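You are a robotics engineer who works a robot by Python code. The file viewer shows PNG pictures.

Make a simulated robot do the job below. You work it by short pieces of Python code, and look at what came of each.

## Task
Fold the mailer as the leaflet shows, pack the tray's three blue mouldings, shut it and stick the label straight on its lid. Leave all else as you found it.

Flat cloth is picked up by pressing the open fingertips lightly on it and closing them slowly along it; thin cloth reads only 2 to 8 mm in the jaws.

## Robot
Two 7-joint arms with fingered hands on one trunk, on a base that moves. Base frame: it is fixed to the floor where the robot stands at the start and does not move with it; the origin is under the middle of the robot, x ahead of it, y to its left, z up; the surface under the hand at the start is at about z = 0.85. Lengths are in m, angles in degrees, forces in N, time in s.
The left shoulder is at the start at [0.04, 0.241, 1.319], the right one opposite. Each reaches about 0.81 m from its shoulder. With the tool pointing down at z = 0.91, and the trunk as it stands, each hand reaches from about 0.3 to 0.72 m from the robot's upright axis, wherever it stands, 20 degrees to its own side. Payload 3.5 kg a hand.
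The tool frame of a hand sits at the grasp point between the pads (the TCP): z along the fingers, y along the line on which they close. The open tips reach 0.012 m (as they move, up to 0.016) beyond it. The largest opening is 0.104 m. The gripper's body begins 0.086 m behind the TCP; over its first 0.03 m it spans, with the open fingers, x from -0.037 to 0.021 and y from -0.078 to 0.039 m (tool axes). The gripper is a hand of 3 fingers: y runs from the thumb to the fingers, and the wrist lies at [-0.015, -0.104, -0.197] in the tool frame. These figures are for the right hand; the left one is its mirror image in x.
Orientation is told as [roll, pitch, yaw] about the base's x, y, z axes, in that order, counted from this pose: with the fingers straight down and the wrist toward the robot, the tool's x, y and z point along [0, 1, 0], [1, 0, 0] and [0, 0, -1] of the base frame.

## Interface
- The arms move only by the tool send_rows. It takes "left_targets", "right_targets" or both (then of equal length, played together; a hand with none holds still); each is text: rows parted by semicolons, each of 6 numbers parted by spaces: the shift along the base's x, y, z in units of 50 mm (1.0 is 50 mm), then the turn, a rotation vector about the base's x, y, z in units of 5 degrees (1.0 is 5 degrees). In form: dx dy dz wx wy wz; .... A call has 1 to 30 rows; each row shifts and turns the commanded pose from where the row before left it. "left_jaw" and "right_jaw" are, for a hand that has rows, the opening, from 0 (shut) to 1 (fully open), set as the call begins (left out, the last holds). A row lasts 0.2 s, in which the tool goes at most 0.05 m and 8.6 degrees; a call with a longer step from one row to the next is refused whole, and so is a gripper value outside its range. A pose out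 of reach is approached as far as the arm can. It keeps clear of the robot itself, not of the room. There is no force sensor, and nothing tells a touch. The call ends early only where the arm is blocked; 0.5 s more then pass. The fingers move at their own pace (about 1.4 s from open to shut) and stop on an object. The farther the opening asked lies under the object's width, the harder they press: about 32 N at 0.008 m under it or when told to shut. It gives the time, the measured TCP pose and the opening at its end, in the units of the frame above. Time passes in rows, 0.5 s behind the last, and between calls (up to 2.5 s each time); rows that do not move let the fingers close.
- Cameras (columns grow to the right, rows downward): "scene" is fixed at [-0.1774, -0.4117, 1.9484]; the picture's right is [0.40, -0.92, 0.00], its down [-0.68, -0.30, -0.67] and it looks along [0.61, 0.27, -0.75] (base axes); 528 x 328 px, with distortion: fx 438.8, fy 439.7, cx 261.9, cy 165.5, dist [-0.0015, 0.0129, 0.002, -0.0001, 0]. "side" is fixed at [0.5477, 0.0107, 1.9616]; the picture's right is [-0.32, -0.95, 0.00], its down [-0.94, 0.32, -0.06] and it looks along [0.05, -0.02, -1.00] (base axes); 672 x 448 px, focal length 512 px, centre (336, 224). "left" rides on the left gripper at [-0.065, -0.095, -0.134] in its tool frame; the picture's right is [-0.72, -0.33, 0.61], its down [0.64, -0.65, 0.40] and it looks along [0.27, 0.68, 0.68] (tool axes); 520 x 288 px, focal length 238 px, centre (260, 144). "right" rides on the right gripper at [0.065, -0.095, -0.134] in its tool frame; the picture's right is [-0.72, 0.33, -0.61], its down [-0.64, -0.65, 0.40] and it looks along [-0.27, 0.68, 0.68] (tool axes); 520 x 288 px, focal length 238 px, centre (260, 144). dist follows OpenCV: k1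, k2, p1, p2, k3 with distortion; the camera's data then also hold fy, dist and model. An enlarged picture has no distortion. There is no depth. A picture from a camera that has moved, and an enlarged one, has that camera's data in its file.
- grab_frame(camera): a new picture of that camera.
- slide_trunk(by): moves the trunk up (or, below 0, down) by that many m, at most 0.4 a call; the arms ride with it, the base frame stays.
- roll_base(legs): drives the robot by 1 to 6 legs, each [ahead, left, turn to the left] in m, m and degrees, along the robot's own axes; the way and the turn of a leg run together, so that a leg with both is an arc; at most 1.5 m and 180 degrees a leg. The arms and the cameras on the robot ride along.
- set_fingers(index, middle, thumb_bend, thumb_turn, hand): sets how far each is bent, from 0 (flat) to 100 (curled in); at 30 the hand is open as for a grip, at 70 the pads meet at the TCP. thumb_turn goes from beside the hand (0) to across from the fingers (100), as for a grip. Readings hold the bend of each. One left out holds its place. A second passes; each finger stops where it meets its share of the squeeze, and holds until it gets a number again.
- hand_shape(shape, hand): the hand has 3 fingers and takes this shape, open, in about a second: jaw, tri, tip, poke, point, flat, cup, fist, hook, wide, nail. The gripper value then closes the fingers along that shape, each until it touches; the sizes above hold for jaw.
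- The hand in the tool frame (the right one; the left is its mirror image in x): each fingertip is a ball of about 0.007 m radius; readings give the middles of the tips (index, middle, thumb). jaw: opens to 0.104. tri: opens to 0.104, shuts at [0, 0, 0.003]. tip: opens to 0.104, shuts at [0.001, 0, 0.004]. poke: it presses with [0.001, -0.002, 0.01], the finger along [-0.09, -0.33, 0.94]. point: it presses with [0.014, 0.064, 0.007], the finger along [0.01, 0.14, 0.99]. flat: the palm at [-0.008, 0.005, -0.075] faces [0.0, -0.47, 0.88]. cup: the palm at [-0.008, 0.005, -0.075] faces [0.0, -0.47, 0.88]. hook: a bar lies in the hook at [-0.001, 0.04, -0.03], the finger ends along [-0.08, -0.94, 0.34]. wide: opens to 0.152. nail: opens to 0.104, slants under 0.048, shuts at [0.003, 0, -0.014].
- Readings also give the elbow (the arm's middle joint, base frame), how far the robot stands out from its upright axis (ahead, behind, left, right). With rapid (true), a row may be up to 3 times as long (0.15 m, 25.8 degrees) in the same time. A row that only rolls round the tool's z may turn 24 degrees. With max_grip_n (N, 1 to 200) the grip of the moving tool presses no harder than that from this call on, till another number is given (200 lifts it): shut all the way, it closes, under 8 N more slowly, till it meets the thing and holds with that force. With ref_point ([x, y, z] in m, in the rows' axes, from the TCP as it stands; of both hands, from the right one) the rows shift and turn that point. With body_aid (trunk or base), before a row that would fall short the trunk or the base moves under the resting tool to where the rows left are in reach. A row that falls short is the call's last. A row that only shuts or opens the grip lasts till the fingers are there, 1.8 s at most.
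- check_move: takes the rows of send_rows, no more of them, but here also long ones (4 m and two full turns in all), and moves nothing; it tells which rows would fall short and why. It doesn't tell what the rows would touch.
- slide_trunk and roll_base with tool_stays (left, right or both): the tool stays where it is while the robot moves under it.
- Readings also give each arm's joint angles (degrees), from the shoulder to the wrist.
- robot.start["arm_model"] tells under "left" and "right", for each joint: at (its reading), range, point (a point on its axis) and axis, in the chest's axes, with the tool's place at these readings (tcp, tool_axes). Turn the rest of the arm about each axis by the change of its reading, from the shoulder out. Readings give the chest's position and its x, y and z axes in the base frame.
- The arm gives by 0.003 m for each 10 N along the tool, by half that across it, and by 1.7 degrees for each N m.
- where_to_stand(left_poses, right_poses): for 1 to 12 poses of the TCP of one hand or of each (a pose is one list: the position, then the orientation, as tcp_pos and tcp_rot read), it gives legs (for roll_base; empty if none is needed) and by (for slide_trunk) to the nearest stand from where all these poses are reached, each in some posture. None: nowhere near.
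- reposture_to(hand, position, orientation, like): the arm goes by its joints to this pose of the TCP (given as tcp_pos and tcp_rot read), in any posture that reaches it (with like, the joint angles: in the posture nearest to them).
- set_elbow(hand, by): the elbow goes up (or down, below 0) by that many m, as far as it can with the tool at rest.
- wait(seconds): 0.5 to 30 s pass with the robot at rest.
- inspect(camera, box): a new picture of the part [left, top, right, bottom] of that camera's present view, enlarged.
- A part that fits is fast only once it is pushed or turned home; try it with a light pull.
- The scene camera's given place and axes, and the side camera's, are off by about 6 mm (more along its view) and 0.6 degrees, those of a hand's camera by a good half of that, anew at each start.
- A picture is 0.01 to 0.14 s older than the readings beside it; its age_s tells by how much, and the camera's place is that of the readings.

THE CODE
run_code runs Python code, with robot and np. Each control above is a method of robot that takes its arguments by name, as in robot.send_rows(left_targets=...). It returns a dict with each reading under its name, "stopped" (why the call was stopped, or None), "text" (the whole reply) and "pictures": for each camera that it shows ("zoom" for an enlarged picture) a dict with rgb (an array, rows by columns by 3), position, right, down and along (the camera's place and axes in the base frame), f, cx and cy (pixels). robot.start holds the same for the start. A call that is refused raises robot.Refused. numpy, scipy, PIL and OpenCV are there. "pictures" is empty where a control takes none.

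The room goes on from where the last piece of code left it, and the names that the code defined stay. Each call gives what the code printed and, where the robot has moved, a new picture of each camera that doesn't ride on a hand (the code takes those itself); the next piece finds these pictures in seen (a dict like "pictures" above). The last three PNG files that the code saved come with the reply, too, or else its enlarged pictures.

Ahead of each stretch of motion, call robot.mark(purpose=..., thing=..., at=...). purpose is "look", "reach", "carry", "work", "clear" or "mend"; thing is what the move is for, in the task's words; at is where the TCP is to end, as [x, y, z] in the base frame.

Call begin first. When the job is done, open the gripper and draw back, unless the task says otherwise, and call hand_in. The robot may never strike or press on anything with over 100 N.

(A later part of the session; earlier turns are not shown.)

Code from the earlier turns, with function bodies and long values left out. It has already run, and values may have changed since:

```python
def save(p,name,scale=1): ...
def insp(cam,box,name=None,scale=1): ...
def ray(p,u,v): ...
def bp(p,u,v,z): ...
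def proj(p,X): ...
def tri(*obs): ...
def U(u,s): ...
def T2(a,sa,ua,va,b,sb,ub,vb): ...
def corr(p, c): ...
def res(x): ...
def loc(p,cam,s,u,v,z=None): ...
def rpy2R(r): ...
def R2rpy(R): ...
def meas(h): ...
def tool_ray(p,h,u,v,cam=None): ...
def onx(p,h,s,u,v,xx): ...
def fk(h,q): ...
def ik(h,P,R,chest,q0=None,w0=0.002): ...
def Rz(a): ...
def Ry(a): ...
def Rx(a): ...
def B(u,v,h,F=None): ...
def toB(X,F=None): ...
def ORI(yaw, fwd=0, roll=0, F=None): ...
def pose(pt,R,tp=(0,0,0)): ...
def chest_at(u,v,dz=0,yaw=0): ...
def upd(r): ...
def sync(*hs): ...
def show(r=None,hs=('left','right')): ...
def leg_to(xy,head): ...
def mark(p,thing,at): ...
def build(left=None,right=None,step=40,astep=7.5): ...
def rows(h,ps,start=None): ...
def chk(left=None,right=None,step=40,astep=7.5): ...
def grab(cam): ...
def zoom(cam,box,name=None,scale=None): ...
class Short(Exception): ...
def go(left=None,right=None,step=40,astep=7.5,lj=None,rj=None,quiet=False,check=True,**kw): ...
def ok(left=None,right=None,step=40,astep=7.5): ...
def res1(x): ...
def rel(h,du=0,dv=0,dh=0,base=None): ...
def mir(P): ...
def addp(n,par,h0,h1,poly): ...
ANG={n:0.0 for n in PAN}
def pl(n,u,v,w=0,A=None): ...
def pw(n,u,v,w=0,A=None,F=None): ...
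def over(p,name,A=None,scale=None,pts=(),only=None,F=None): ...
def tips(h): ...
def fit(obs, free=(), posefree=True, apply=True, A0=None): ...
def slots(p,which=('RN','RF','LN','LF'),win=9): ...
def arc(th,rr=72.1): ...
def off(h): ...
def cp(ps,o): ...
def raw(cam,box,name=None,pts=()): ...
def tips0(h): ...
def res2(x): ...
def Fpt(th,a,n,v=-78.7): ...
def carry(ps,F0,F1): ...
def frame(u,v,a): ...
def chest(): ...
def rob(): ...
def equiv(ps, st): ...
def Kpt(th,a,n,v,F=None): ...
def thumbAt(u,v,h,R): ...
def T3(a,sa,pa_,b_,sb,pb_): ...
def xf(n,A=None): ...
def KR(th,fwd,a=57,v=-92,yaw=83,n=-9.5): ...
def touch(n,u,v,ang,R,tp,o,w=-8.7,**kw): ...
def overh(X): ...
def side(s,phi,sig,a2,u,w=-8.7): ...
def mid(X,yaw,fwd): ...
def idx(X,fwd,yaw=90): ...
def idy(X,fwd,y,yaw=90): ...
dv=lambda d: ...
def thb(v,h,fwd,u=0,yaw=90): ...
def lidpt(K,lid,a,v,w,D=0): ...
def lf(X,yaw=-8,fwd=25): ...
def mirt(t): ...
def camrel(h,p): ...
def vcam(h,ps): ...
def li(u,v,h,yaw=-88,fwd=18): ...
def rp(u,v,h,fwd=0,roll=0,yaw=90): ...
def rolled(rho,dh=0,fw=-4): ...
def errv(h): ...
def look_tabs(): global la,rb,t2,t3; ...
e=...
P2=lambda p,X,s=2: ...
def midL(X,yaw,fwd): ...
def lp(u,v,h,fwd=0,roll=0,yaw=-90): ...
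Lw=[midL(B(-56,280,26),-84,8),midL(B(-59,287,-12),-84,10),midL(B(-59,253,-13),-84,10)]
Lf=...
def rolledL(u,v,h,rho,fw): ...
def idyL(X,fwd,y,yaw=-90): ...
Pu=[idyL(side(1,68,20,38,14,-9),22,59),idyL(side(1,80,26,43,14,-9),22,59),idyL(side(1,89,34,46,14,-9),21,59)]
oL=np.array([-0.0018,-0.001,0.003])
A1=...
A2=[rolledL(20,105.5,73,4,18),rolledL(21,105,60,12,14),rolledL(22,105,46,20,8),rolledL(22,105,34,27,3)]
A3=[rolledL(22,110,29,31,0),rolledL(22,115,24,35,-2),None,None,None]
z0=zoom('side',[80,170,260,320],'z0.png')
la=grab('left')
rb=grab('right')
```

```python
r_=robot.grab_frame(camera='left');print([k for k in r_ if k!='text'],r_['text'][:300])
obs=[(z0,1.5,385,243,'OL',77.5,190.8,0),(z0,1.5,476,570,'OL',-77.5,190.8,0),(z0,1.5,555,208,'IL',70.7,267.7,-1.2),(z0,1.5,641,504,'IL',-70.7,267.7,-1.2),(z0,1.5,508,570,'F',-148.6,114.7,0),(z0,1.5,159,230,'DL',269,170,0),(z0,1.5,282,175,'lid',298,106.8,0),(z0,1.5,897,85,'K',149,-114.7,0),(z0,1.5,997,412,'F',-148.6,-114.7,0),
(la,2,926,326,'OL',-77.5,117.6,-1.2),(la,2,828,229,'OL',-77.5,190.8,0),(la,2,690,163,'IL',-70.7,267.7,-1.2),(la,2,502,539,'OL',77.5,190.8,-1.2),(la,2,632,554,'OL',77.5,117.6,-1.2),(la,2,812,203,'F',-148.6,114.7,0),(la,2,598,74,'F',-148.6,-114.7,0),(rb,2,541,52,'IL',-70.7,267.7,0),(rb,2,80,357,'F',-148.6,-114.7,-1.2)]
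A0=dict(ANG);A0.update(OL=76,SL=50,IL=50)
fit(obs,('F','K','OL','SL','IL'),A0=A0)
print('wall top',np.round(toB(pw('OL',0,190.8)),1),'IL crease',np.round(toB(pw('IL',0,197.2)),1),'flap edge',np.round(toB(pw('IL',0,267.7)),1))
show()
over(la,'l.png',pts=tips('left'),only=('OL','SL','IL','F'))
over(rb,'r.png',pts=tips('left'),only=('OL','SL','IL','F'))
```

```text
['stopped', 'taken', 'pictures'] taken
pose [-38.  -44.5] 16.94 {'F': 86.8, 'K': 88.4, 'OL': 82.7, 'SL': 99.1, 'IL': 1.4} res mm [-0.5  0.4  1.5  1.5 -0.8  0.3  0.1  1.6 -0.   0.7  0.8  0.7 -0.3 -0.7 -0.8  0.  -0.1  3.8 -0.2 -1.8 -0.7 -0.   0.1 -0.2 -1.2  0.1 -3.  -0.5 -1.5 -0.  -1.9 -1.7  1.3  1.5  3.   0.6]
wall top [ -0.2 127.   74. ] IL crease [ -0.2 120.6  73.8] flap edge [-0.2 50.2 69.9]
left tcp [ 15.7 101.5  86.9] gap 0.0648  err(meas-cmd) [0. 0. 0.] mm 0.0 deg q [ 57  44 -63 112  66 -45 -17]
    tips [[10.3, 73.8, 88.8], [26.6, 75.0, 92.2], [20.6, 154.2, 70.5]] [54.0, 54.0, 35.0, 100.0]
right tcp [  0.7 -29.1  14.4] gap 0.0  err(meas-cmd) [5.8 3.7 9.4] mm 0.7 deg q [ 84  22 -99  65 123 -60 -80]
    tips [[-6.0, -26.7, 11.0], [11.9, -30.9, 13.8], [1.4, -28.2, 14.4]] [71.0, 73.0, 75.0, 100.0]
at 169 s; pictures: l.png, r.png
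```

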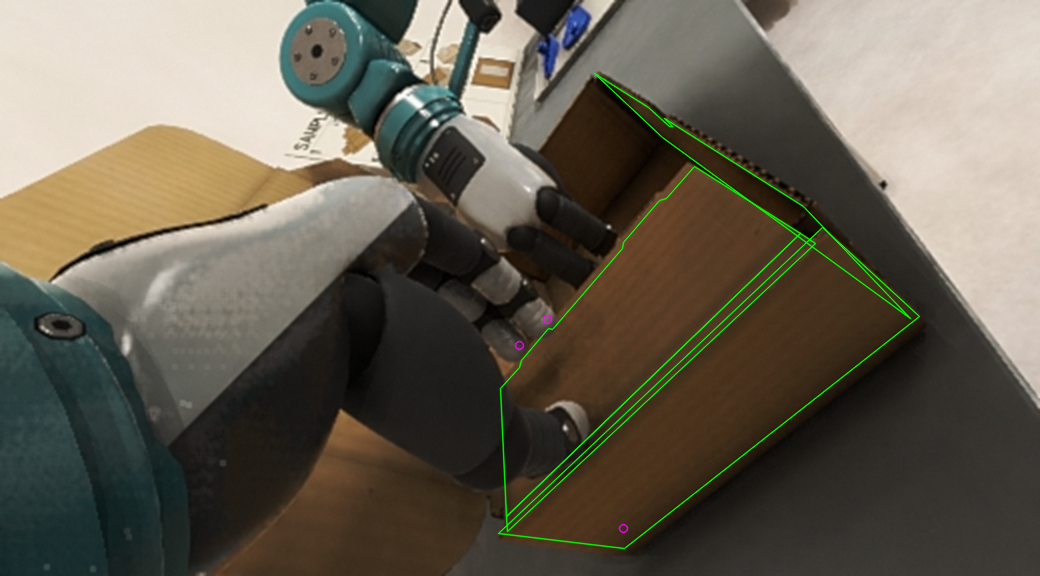

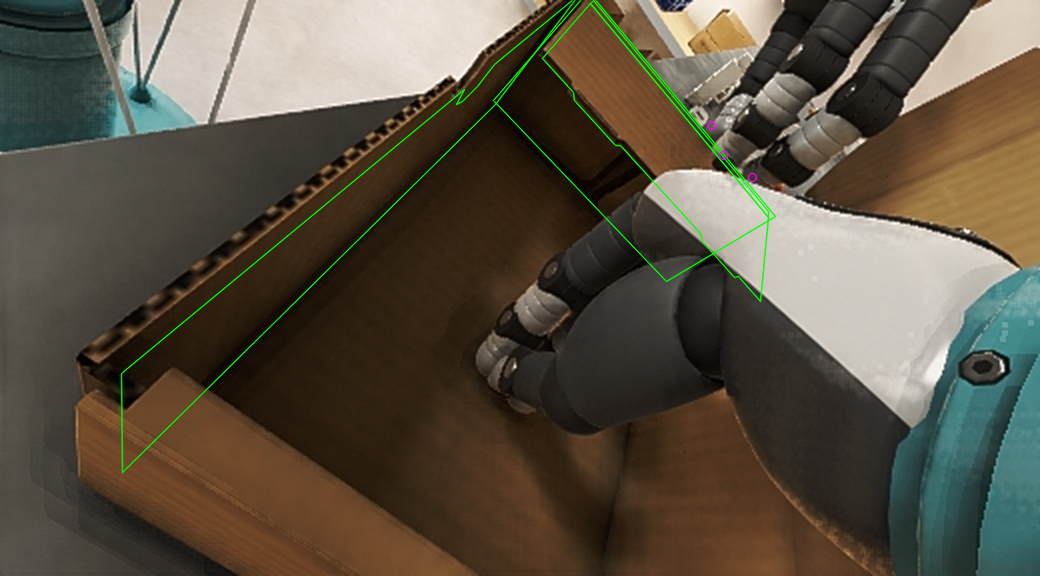

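```python
oL=np.array([-0.0018,-0.001,0.003])
FT=(0.003,0.027,0.004)
def fl(u,v,h,fwd): return cp(pose(B(u,v,h),ORI(-90,fwd),FT),oL)
mark('mend','mailer left side wall',B(20,102,70))
go([fl(21,75,88,5)],None,astep=7,check=False)
upd(robot.set_fingers(thumb_bend=34,hand='left'));show(None,['left'])
go([fl(22,74,85,24)],None,astep=7,check=False)
la=grab('left');over(la,'l.png',pts=tips('left'),only=('OL','SL','IL','F'))
z0=zoom('side',[80,170,260,320]);over(z0,'z0.png',pts=tips('left'),only=('OL','SL','IL','F'))
```

```text
left tcp [ 21.3 102.3  89.3] gap 0.0416  err(meas-cmd) [ 1.5 -1.   2.7] mm 0.7 deg q [ 65  38 -64 101  79 -58 -19]
    tips [[15.4, 74.7, 87.8], [32.1, 75.3, 88.2], [16.3, 132.5, 82.0]] [54.0, 54.0, 54.0, 98.0]
left tcp [ 20.9 102.6  88.8] gap 0.0691  err(meas-cmd) [ 1.1 -0.7  2.2] mm 0.8 deg q [ 64  38 -64 101  79 -58 -19]
    tips [[15.7, 75.0, 88.1], [31.7, 75.6, 87.7], [19.9, 159.1, 81.1]] [54.0, 54.0, 33.0, 97.0]
left tcp [ 21.4 100.7  76.1] gap 0.0686  err(meas-cmd) [ 0.6 -0.6  1.4] mm 1.0 deg q [ 50  43 -56 101  93 -40 -41]
    tips [[16.3, 74.4, 84.5], [31.6, 75.4, 84.5], [20.5, 150.1, 49.9]] [54.0, 55.0, 33.0, 97.0]
at 172 s; pictures: scene, side, l.png, z0.png
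```

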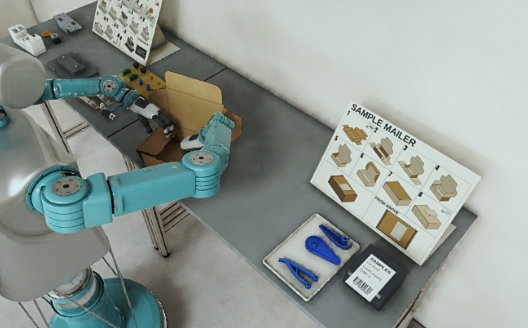

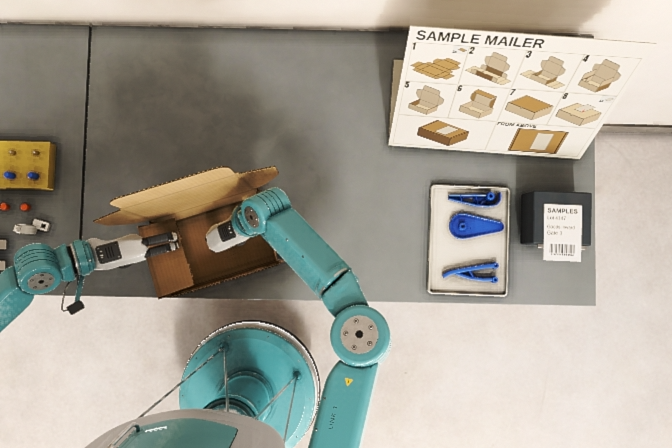

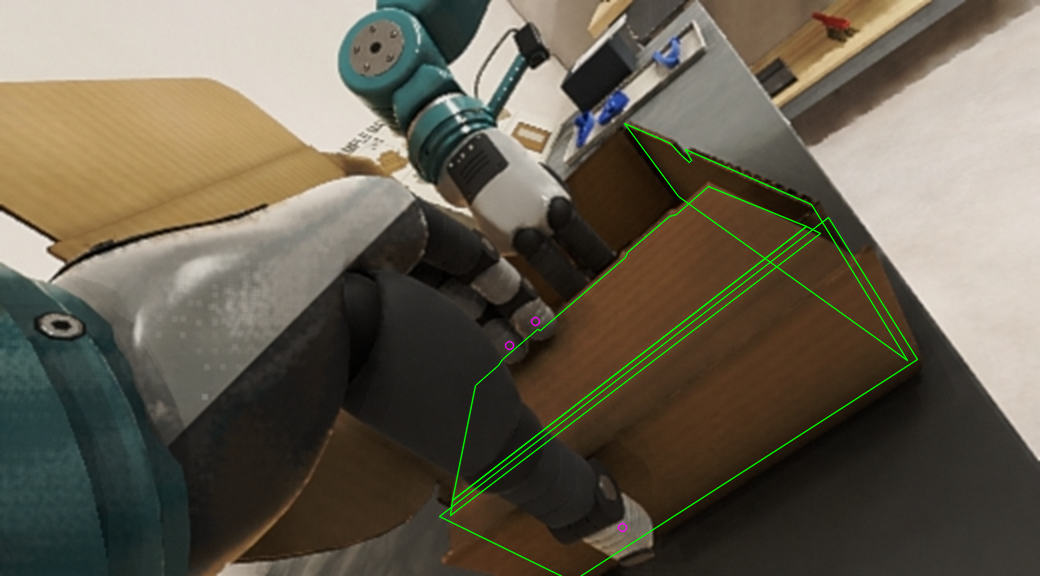

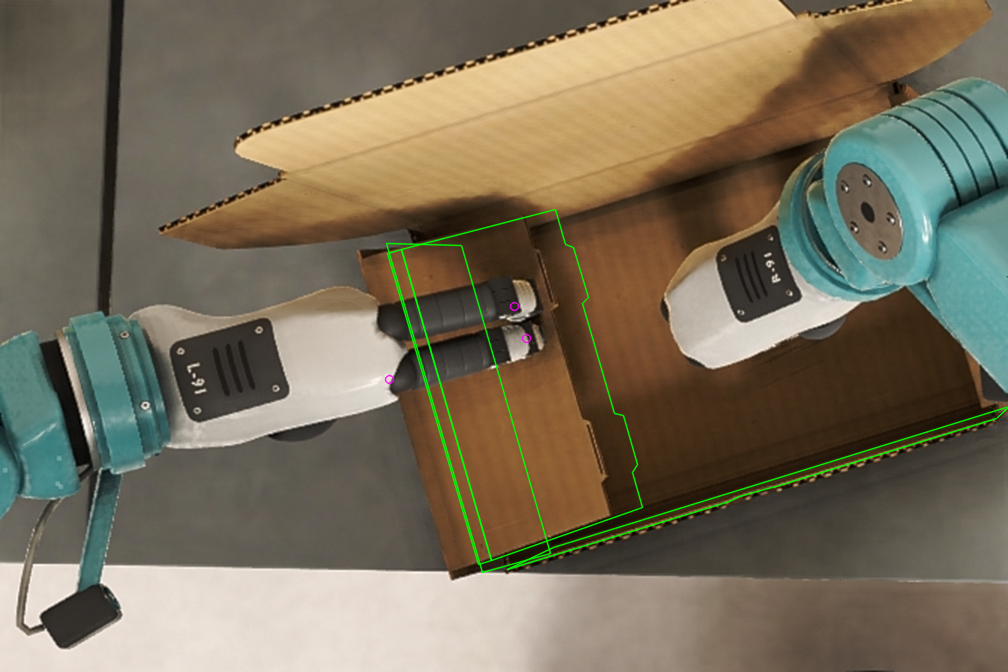

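```python
upd(robot.set_fingers(thumb_bend=52,hand='left'));show(None,['left'])
A2=[rolledL(20,101.5,68,4,20),rolledL(21,102,58,11,15),rolledL(22,102.5,46,19,9),rolledL(22,103,34,27,3)]
mark('work','mailer left inner flap',B(22,115,24))
th=toB(tips('left')[2]);print(th)
if th[1]<133:
    go(A2[:1],None,step=12,check=False);e=errv('left')[0]
    if e[2]<6:
        go(A2[1:2],None,step=12,check=False);e=errv('left')[0]
        if e[2]<6: go(A2[2:],None,step=12,check=False)
la=grab('left');save(la,'l.png',2)
rb=grab('right');save(rb,'r.png',2)
```

```text
left tcp [ 20.8 100.1  74.7] gap 0.0234  err(meas-cmd) [ 0.  -1.2  0. ] mm 0.6 deg q [ 50  43 -57 101  93 -40 -41]
    tips [[15.7, 73.7, 82.9], [31.2, 72.7, 82.9], [17.8, 110.0, 69.4]] [54.0, 54.0, 62.0, 100.0]
[ 17.84399773 109.99267761  69.39167225]
left tcp [ 23.6 100.8  68.4] gap 0.0455  err(meas-cmd) [ 1.8 -1.8  3.4] mm 0.6 deg q [ 52  42 -59 103  84 -41 -35]
    tips [[16.9, 74.3, 73.8], [33.4, 72.8, 75.3], [22.0, 131.3, 53.4]] [54.0, 54.0, 52.0, 98.0]
left tcp [ 24.1 101.7  59.2] gap 0.0458  err(meas-cmd) [ 1.3 -1.4  4.2] mm 1.2 deg q [ 53  42 -62 107  69 -41 -26]
    tips [[18.9, 73.1, 62.0], [33.6, 73.4, 65.2], [22.6, 131.6, 47.7]] [53.0, 54.0, 52.0, 98.0]
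left tcp [ 24.7 103.1  32. ] gap 0.0467  err(meas-cmd) [ 1. -1.  1.] mm 0.5 deg q [ 51  37 -66 113  34 -53 -10]
    tips [[21.0, 72.9, 27.3], [35.0, 74.6, 34.7], [23.5, 134.7, 26.6]] [52.0, 54.0, 52.0, 98.0]
at 177 s; pictures: scene, side, l.png, r.png
```

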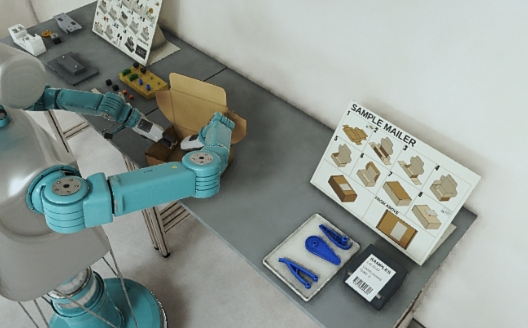

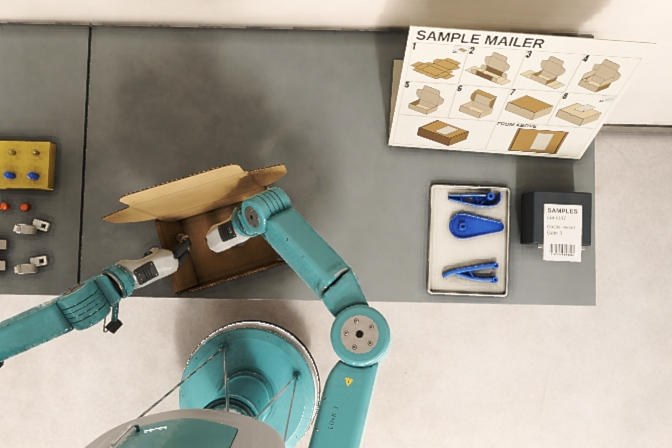

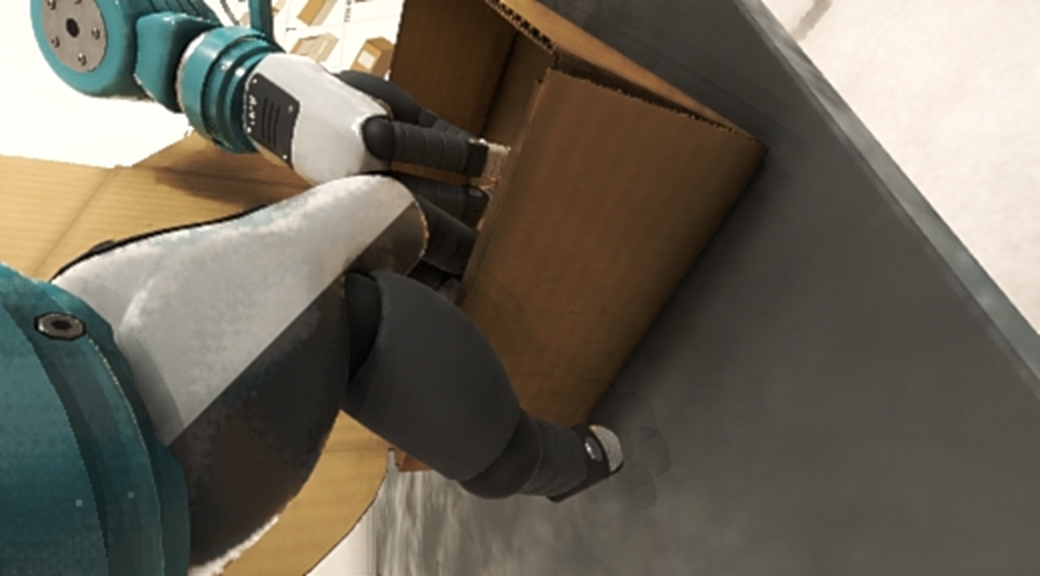

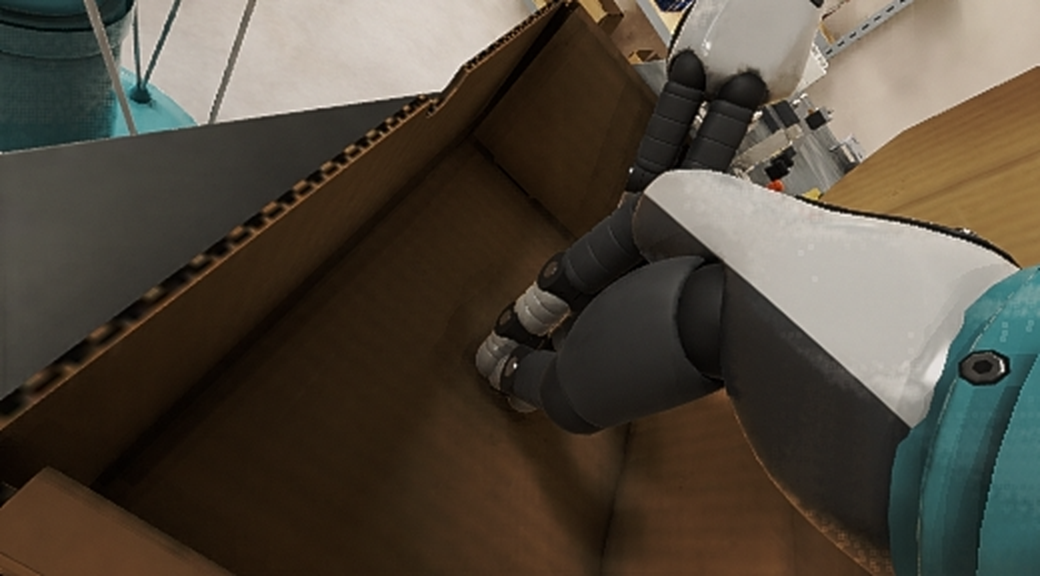

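```python
z0=zoom('side',[95,160,305,310],'z0.png')
c=zoom('scene',[120,90,260,200],'c.png')
save(la,'l.png',2)
```

```text
at 177 s; pictures: z0.png, c.png, l.png
```

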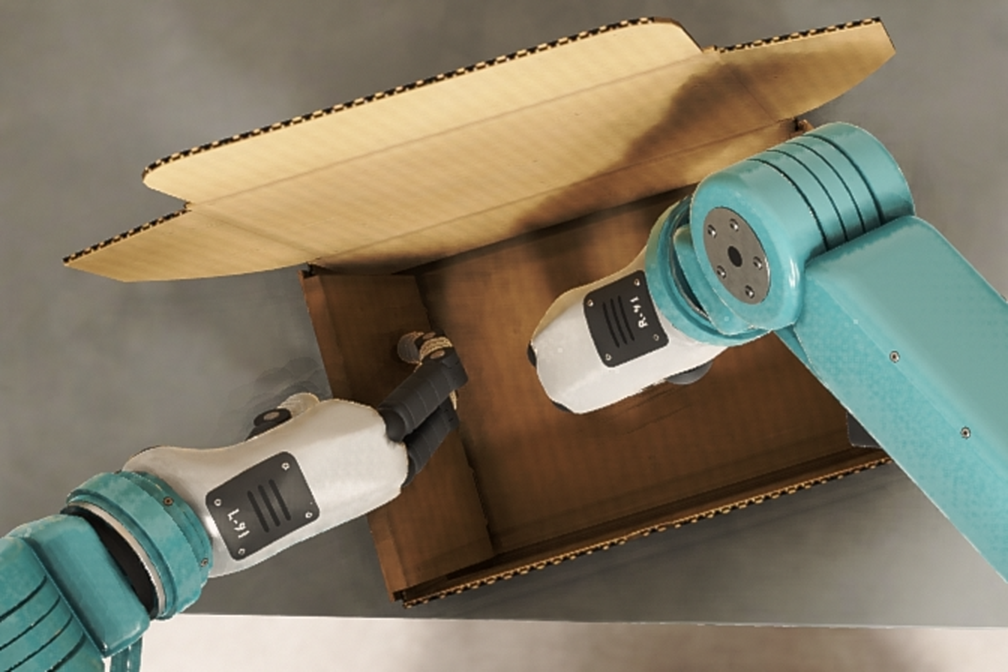

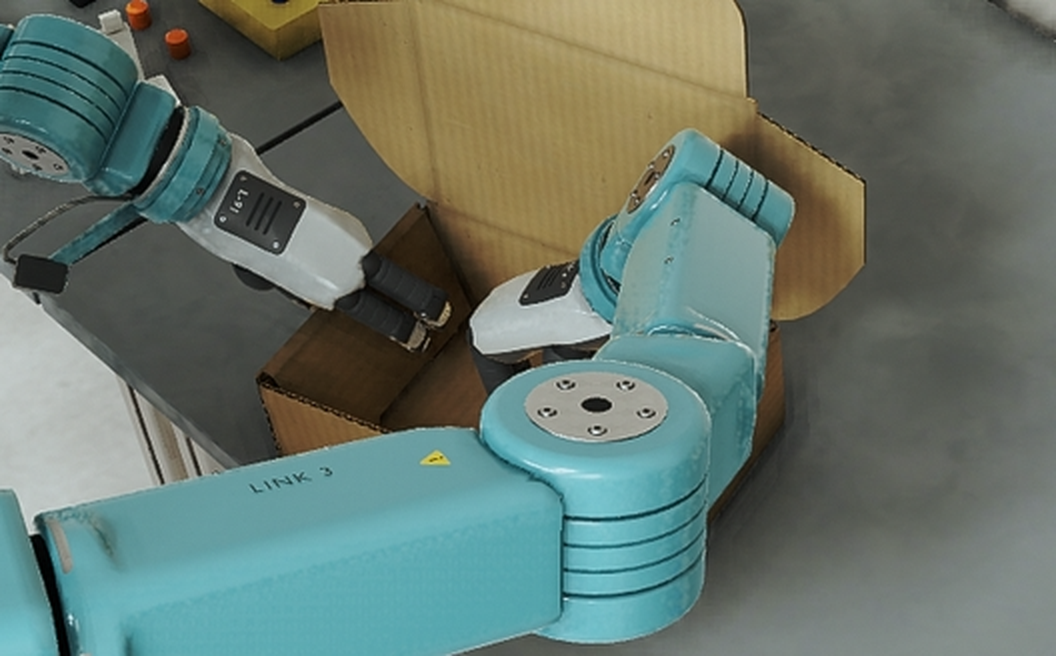

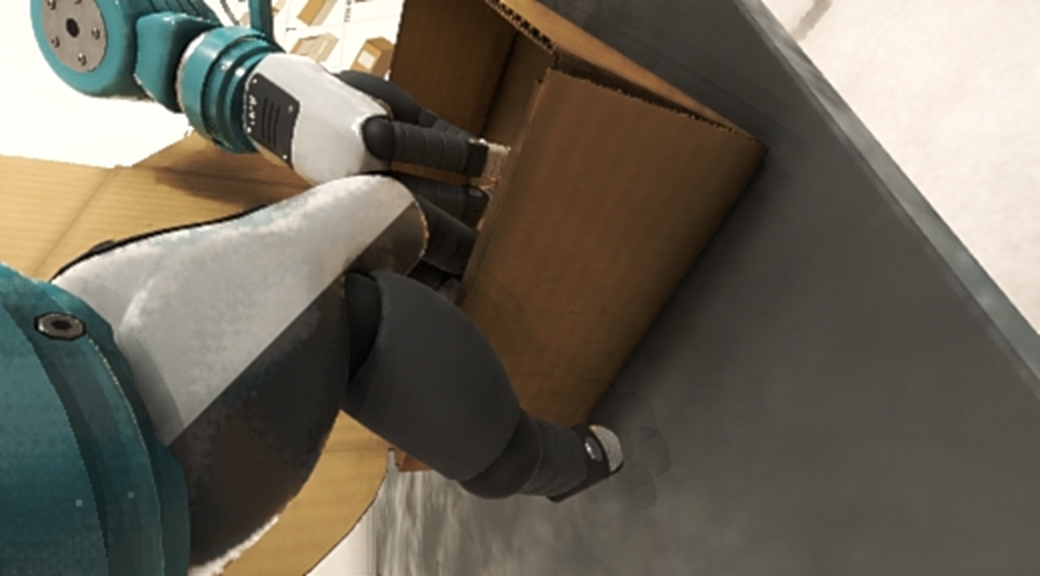

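```python
obs=[(z0,1.5,302,273,'OL',77.5,190.8,0),(z0,1.5,394,601,'OL',-77.5,190.8,0),(z0,1.5,413,276,'IL',70.7,267.7,-1.2),(z0,1.5,495,556,'IL',-70.7,267.7,-1.2),(z0,1.5,404,604,'F',-148.6,114.7,0),(z0,1.5,64,262,'DL',269,170,0),(z0,1.5,188,205,'lid',298,106.8,0),(z0,1.5,796,119,'K',149,-114.7,0),(z0,1.5,879,18,'DR',269,-170,0),(z0,1.5,716,49,'lid',298,-106.8,0),
(la,2,768,146,'OL',-77.5,117.6,-1.2),(la,2,548,69,'OL',-77.5,190.8,0),(la,2,398,470,'OL',77.5,190.8,-1.2),(la,2,553,50,'F',-148.6,114.7,0),(rb,2,476,137,'IL',-70.7,267.7,-1.2),(c,2,259,379,'F',-148.6,114.7,0),(c,2,382,421,'IL',-70.7,267.7,-1.2),(c,2,418,203,'OL',77.5,190.8,0)]
ANG.update(OL=88,SL=90,IL=70)
fit(obs,('F','K','lid','OL','IL'))
print('wall top',np.round(toB(pw('OL',0,190.8)),1),'IL crease',np.round(toB(pw('IL',0,197.2)),1),'flap edge',np.round(toB(pw('IL',0,267.7)),1))
show()
over(rb,'r.png',pts=tips('left'),only=('OL','SL','IL','F','base'))
c_=proj(la,B(-70,114,75));t3=zoom('left',[c_[0]-45,max(0,c_[1]-25),c_[0]+45,max(0,c_[1]-25)+50],'t3.png')
```

```text
pose [-30.  -58.7] 16.94 {'F': 85.3, 'K': 90.8, 'lid': -6.0, 'OL': 87.3, 'IL': 62.4} res mm [ -4.   -2.7  -2.2  -2.2   7.1  -6.9   7.8  -5.2   1.2  -0.8   0.3   1.   -0.8   0.3  -0.9  -0.1   0.    1.2  -1.   -1.6  -0.5   1.9   0.7   2.4   0.2   4.5   0.4   0.2   2.9   1.5   2.2   2.4 -17.5
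  23.4  -0.7  -2.6]
wall top [ -0.2 121.1  74.5] IL crease [ -0.2 114.7  74.8] flap edge [-0.  79.1 14. ]
left tcp [ 21.3 119.   32. ] gap 0.0467  err(meas-cmd) [ 1. -1.  1.] mm 0.5 deg q [ 51  37 -66 113  34 -53 -10]
    tips [[17.6, 88.8, 27.3], [31.5, 90.5, 34.7], [20.0, 150.6, 26.6]] [52.0, 54.0, 52.0, 98.0]
right tcp [ -3.6 -14.1  12.3] gap 0.0  err(meas-cmd) [5.  2.8 7.3] mm 0.6 deg q [ 83  22 -99  65 123 -60 -81]
    tips [[-11.0, -12.3, 8.5], [7.6, -15.9, 11.7], [-2.8, -13.2, 12.3]] [71.0, 73.0, 75.0, 100.0]
at 177 s; pictures: r.png, t3.png
```

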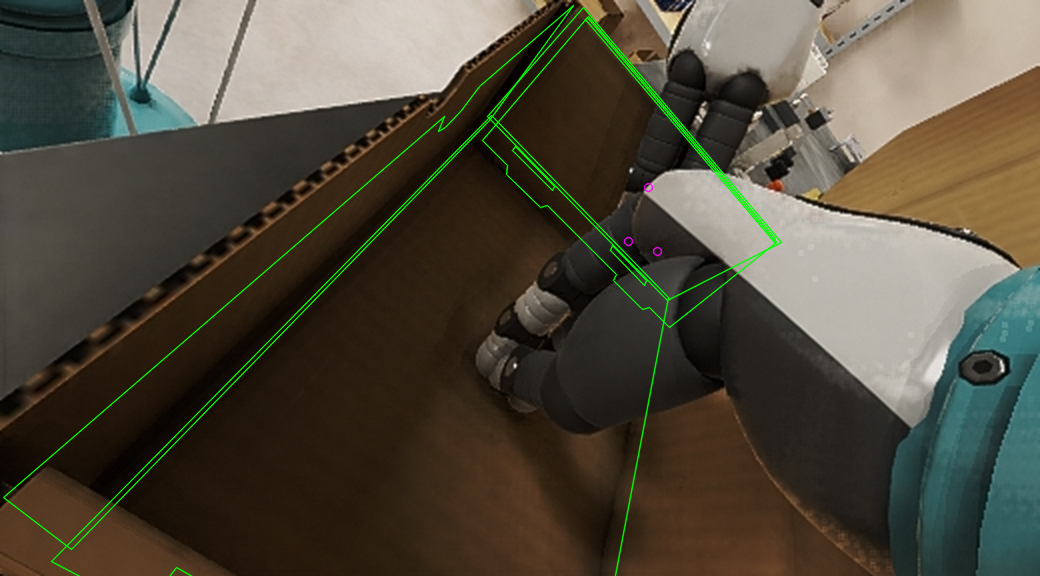

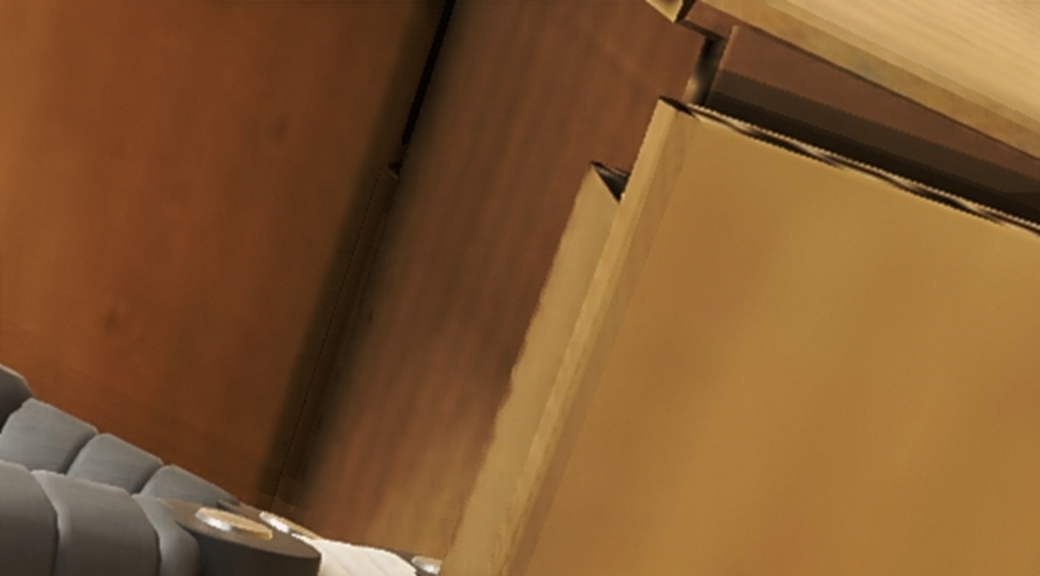

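```python
obs=[o for o in obs if not (o[0] is c and o[4]=='IL')]
fit(obs,('F','K','lid','OL','IL'))
print('flap edge',np.round(toB(pw('IL',0,267.7)),1));show(None,['left'])
oL=np.array([0.0008,-0.001,0.0015])
A3=[rolledL(21,116,27,31,0),rolledL(21,115,22,34,-2),None,None,None]
go(A3,None,step=12,lj=0,max_grip_n=200,check=False)
def tabL(name='t2.png',u=-40):
    global rb
    rb=grab('right');c=proj(rb,B(u,108,4));return zoom('right',[c[0]-22,c[1]-12,c[0]+22,c[1]+12],name)
t2=tabL();save(rb,'r.png',2)
la=grab('left');save(la,'l.png',2)
```

```text
pose [-33.2 -59.4] 16.63 {'F': 87.4, 'K': 87.7, 'lid': -2.6, 'OL': 89.5, 'IL': 71.7} res mm [-0.4 -1.1  0.6 -0.3  0.3 -1.   0.   0.3  0.5 -0.6  0.2  0.  -0.7 -0.3 -0.7 -0.2  0.4  2.  -0.7 -1.1  1.6 -0.3  0.9 -1.   0.3  0.3  0.5  0.3  1.6 -1.1  1.6  2.1  0.4 -0.1]
flap edge [-0.  89.1  7.9]
left tcp [ 23.9 118.8  32. ] gap 0.0467  err(meas-cmd) [ 1.  -0.9  1. ] mm 0.5 deg q [ 51  37 -66 113  34 -53 -10]
    tips [[20.4, 88.6, 27.3], [34.3, 90.4, 34.7], [22.5, 150.4, 26.6]] [52.0, 54.0, 52.0, 98.0]
left tcp [ 21.3 115.5  21. ] gap 0.0303  err(meas-cmd) [ 1.1 -0.5  0.5] mm 0.7 deg q [ 48  34 -69 115  21 -60  -7]
    tips [[19.1, 85.4, 13.3], [32.5, 87.2, 22.9], [22.8, 131.5, 18.5]] [52.0, 54.0, 64.0, 100.0]
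at 178 s; pictures: scene, side, t2.png, r.png, l.png
```

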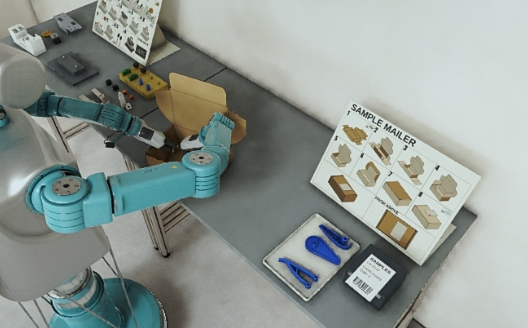

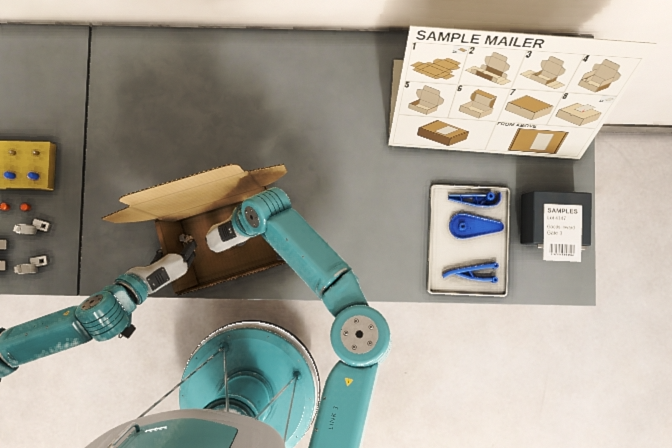

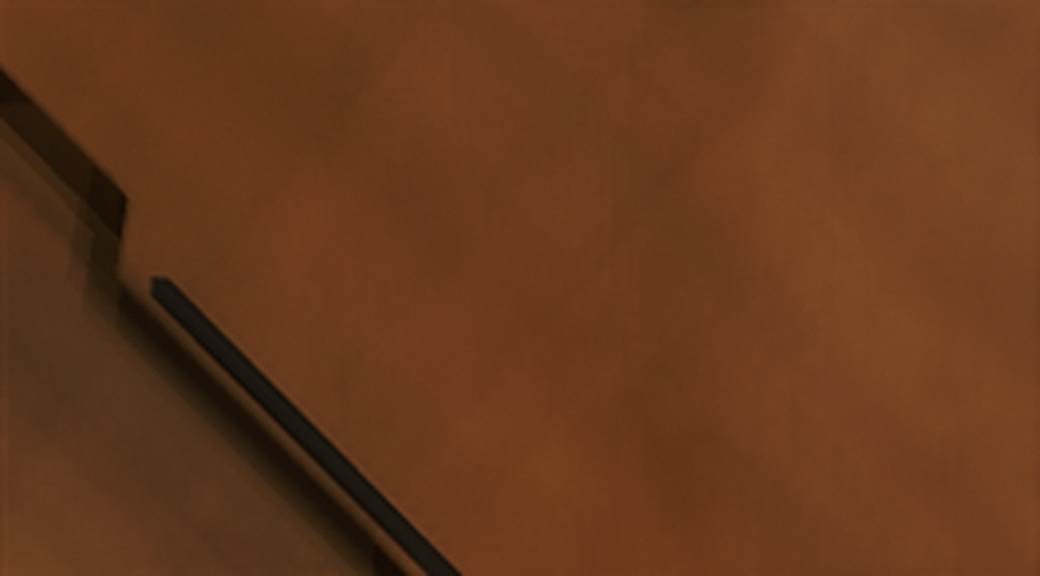

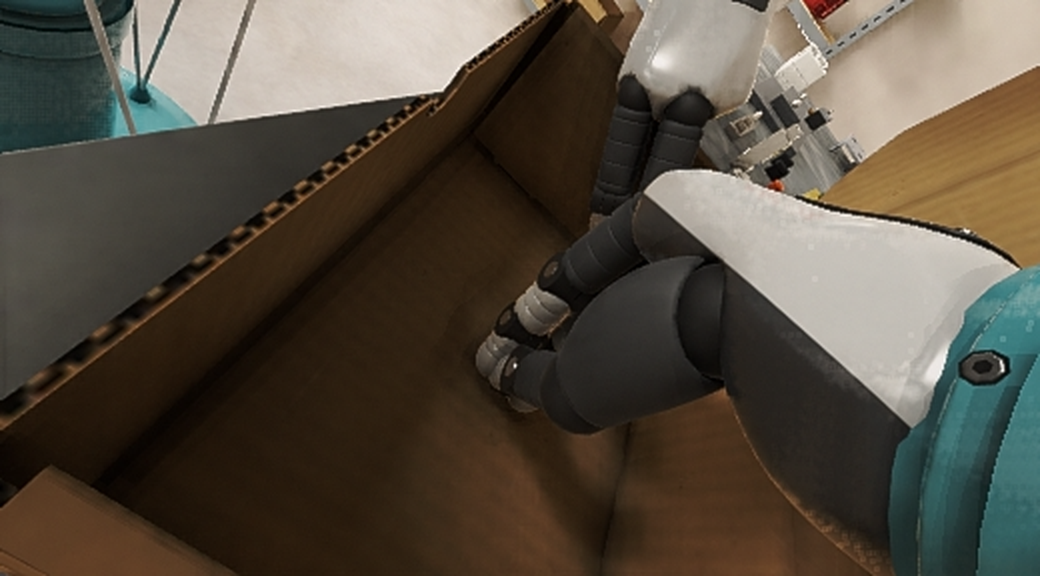

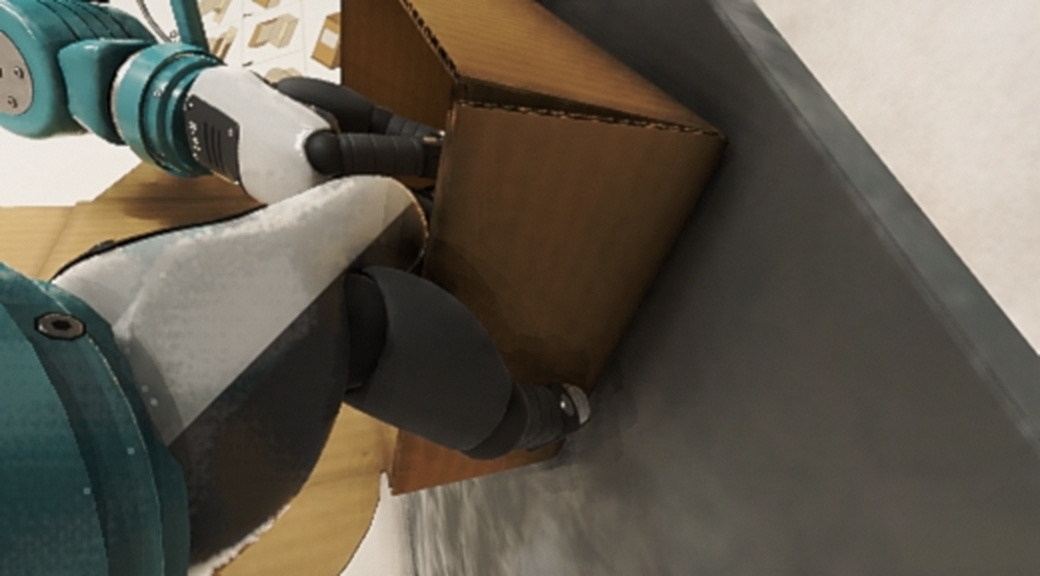

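```python
t2=tabL();save(rb,'r.png',2)
la=grab('left');save(la,'l.png',2)
```

```text
at 178 s; pictures: t2.png, r.png, l.png
```

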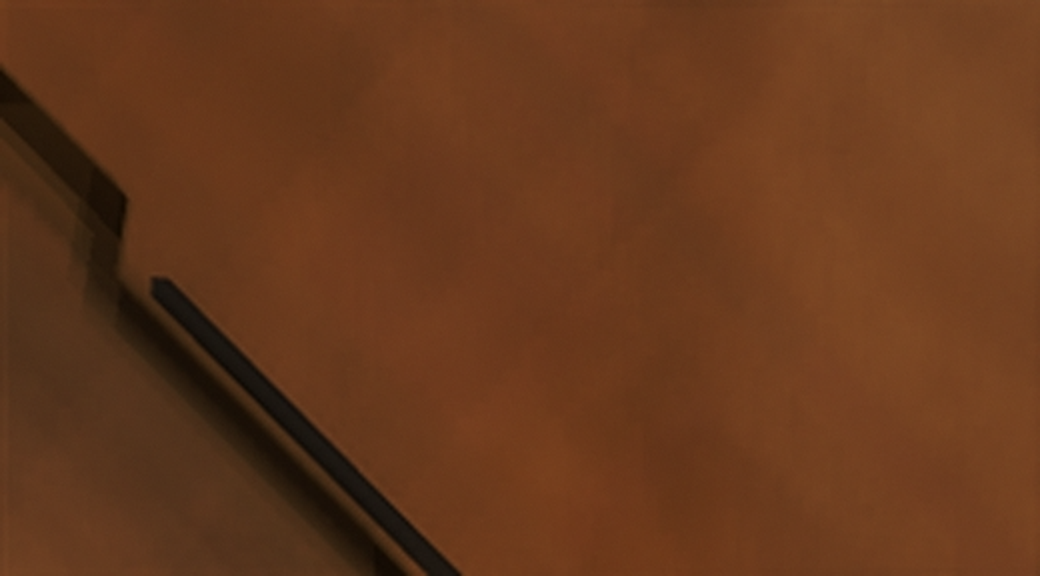

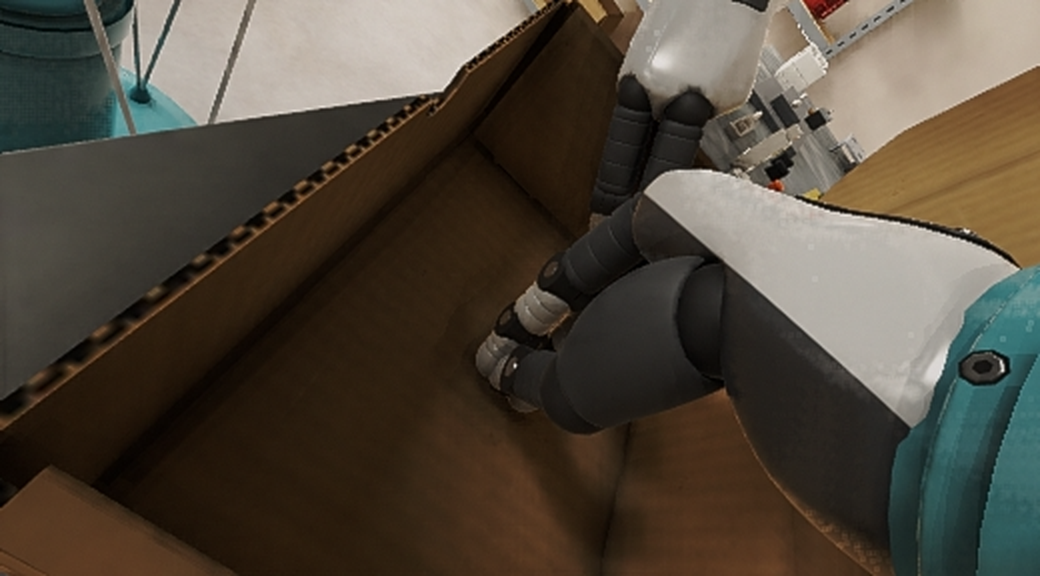

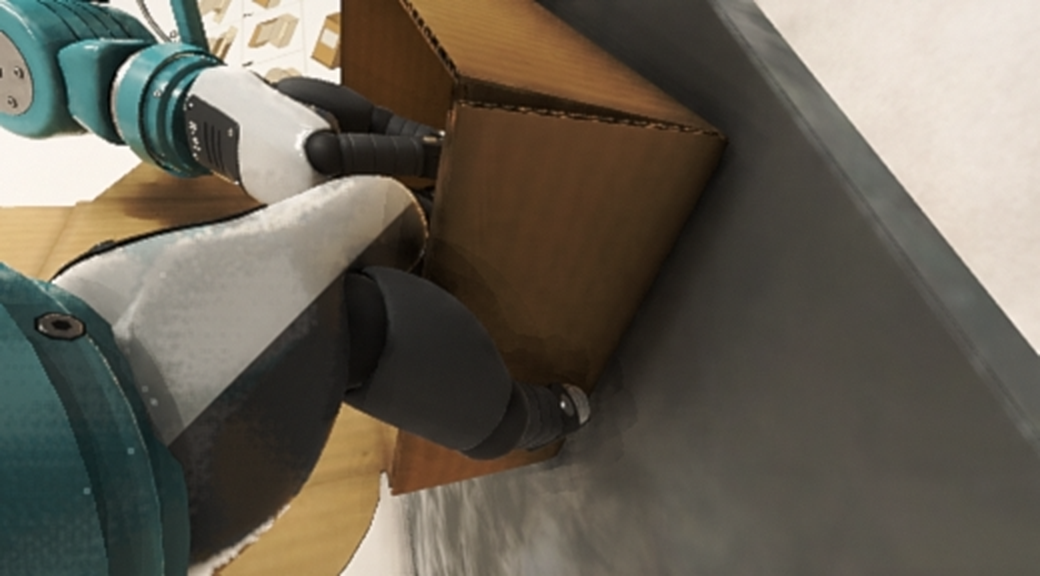

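```python
go([rolledL(21,119,23,33,3),None,None,None],None,step=12,lj=0,check=False)
t2=tabL();save(rb,'r.png',2)
la=grab('left');save(la,'l.png',2)
```

```text
left tcp [ 21.5 122.4  19.2] gap 0.0156  err(meas-cmd) [ 1.3  2.4 -2.3] mm 0.5 deg q [ 47  37 -68 115  24 -53  -8]
    tips [[18.8, 104.8, 15.5], [31.3, 103.9, 23.5], [20.4, 123.7, 18.3]] [64.0, 63.0, 72.0, 100.0]
at 180 s; pictures: scene, side, t2.png, r.png, l.png
```

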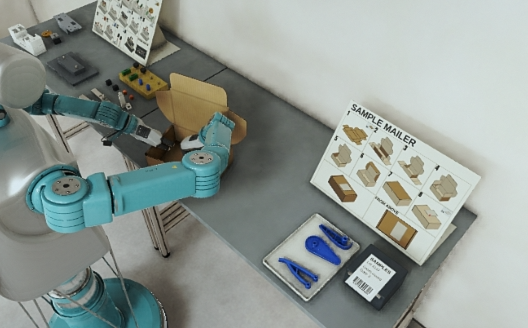

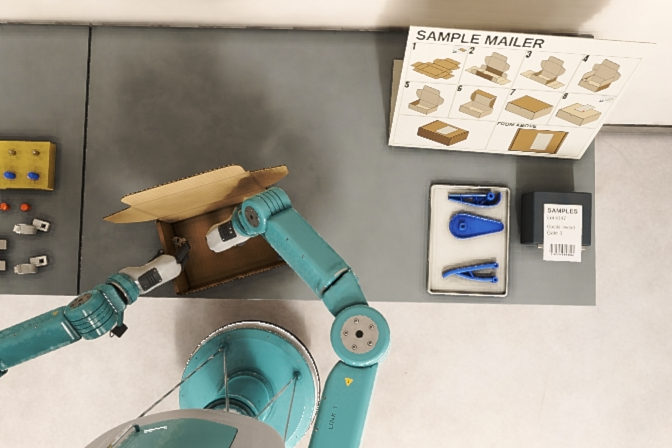

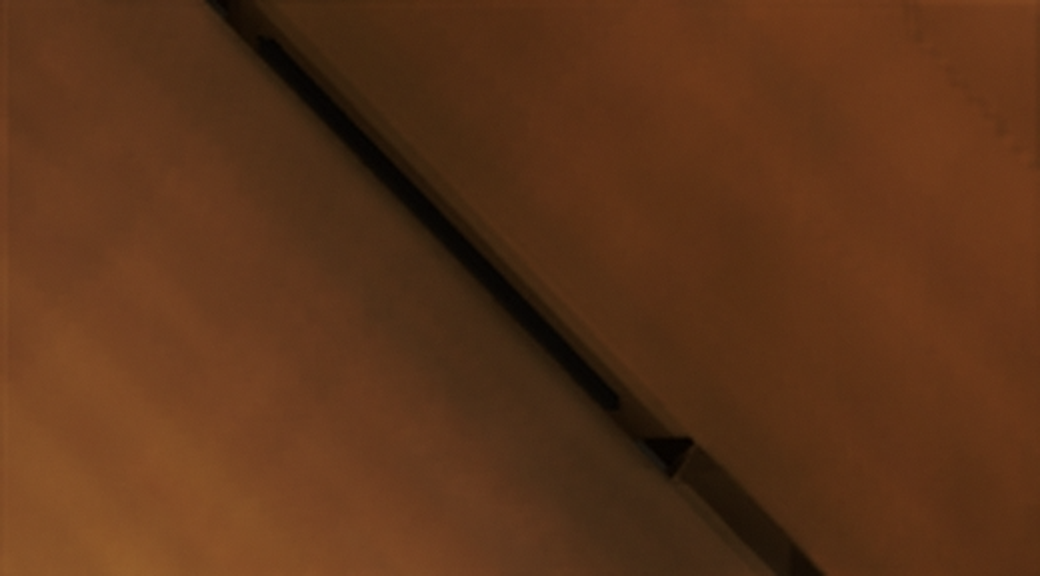

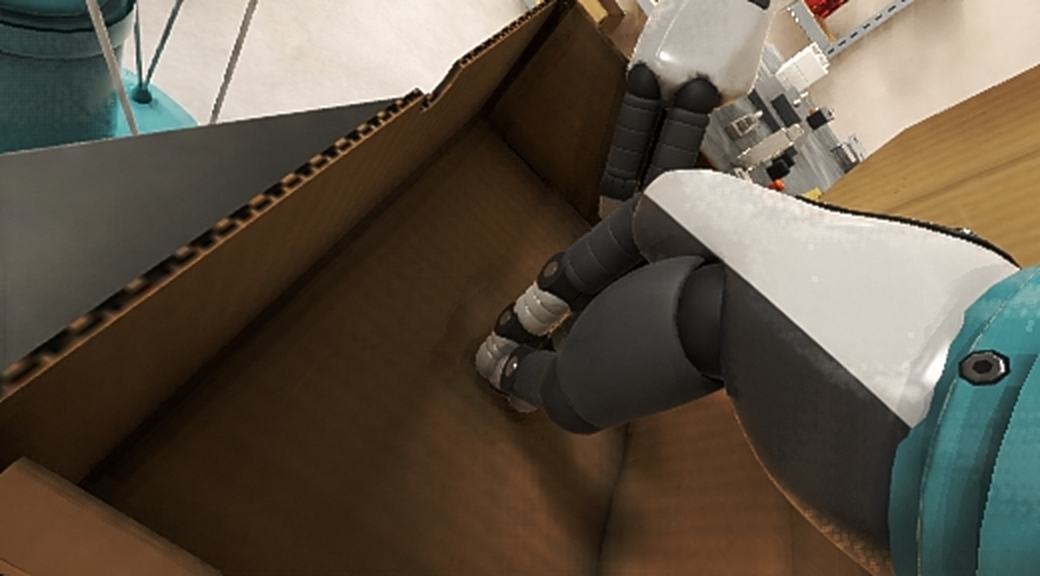

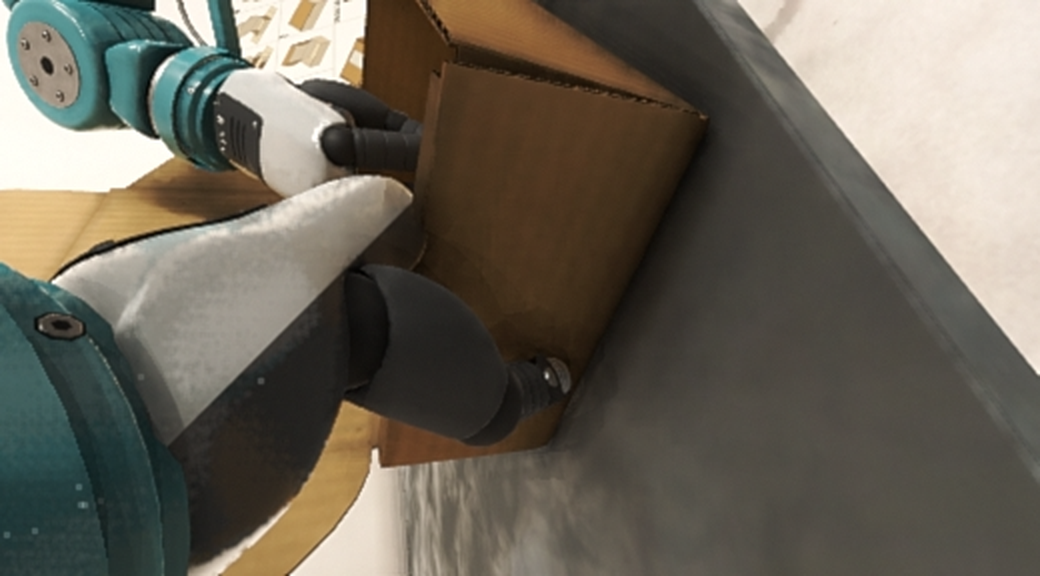

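```python
t2=zoom('right',[243,62,293,102],'t2.png')
t3=zoom('left',[180,20,270,120],'t3.png');show()
```

```text
left tcp [ 21.5 122.4  19.2] gap 0.0156  err(meas-cmd) [ 1.3  2.4 -2.3] mm 0.5 deg q [ 47  37 -68 115  24 -53  -8]
    tips [[18.8, 104.8, 15.5], [31.3, 103.9, 23.5], [20.4, 123.7, 18.3]] [64.0, 63.0, 72.0, 100.0]
right tcp [ -0.4 -14.8  12.3] gap 0.0  err(meas-cmd) [4.8 2.4 7.3] mm 0.5 deg q [ 83  22 -99  65 123 -60 -81]
    tips [[-7.8, -13.1, 8.5], [10.4, -14.8, 11.3], [0.9, -13.8, 12.8]] [72.0, 73.0, 75.0, 100.0]
at 180 s; pictures: t2.png, t3.png
```

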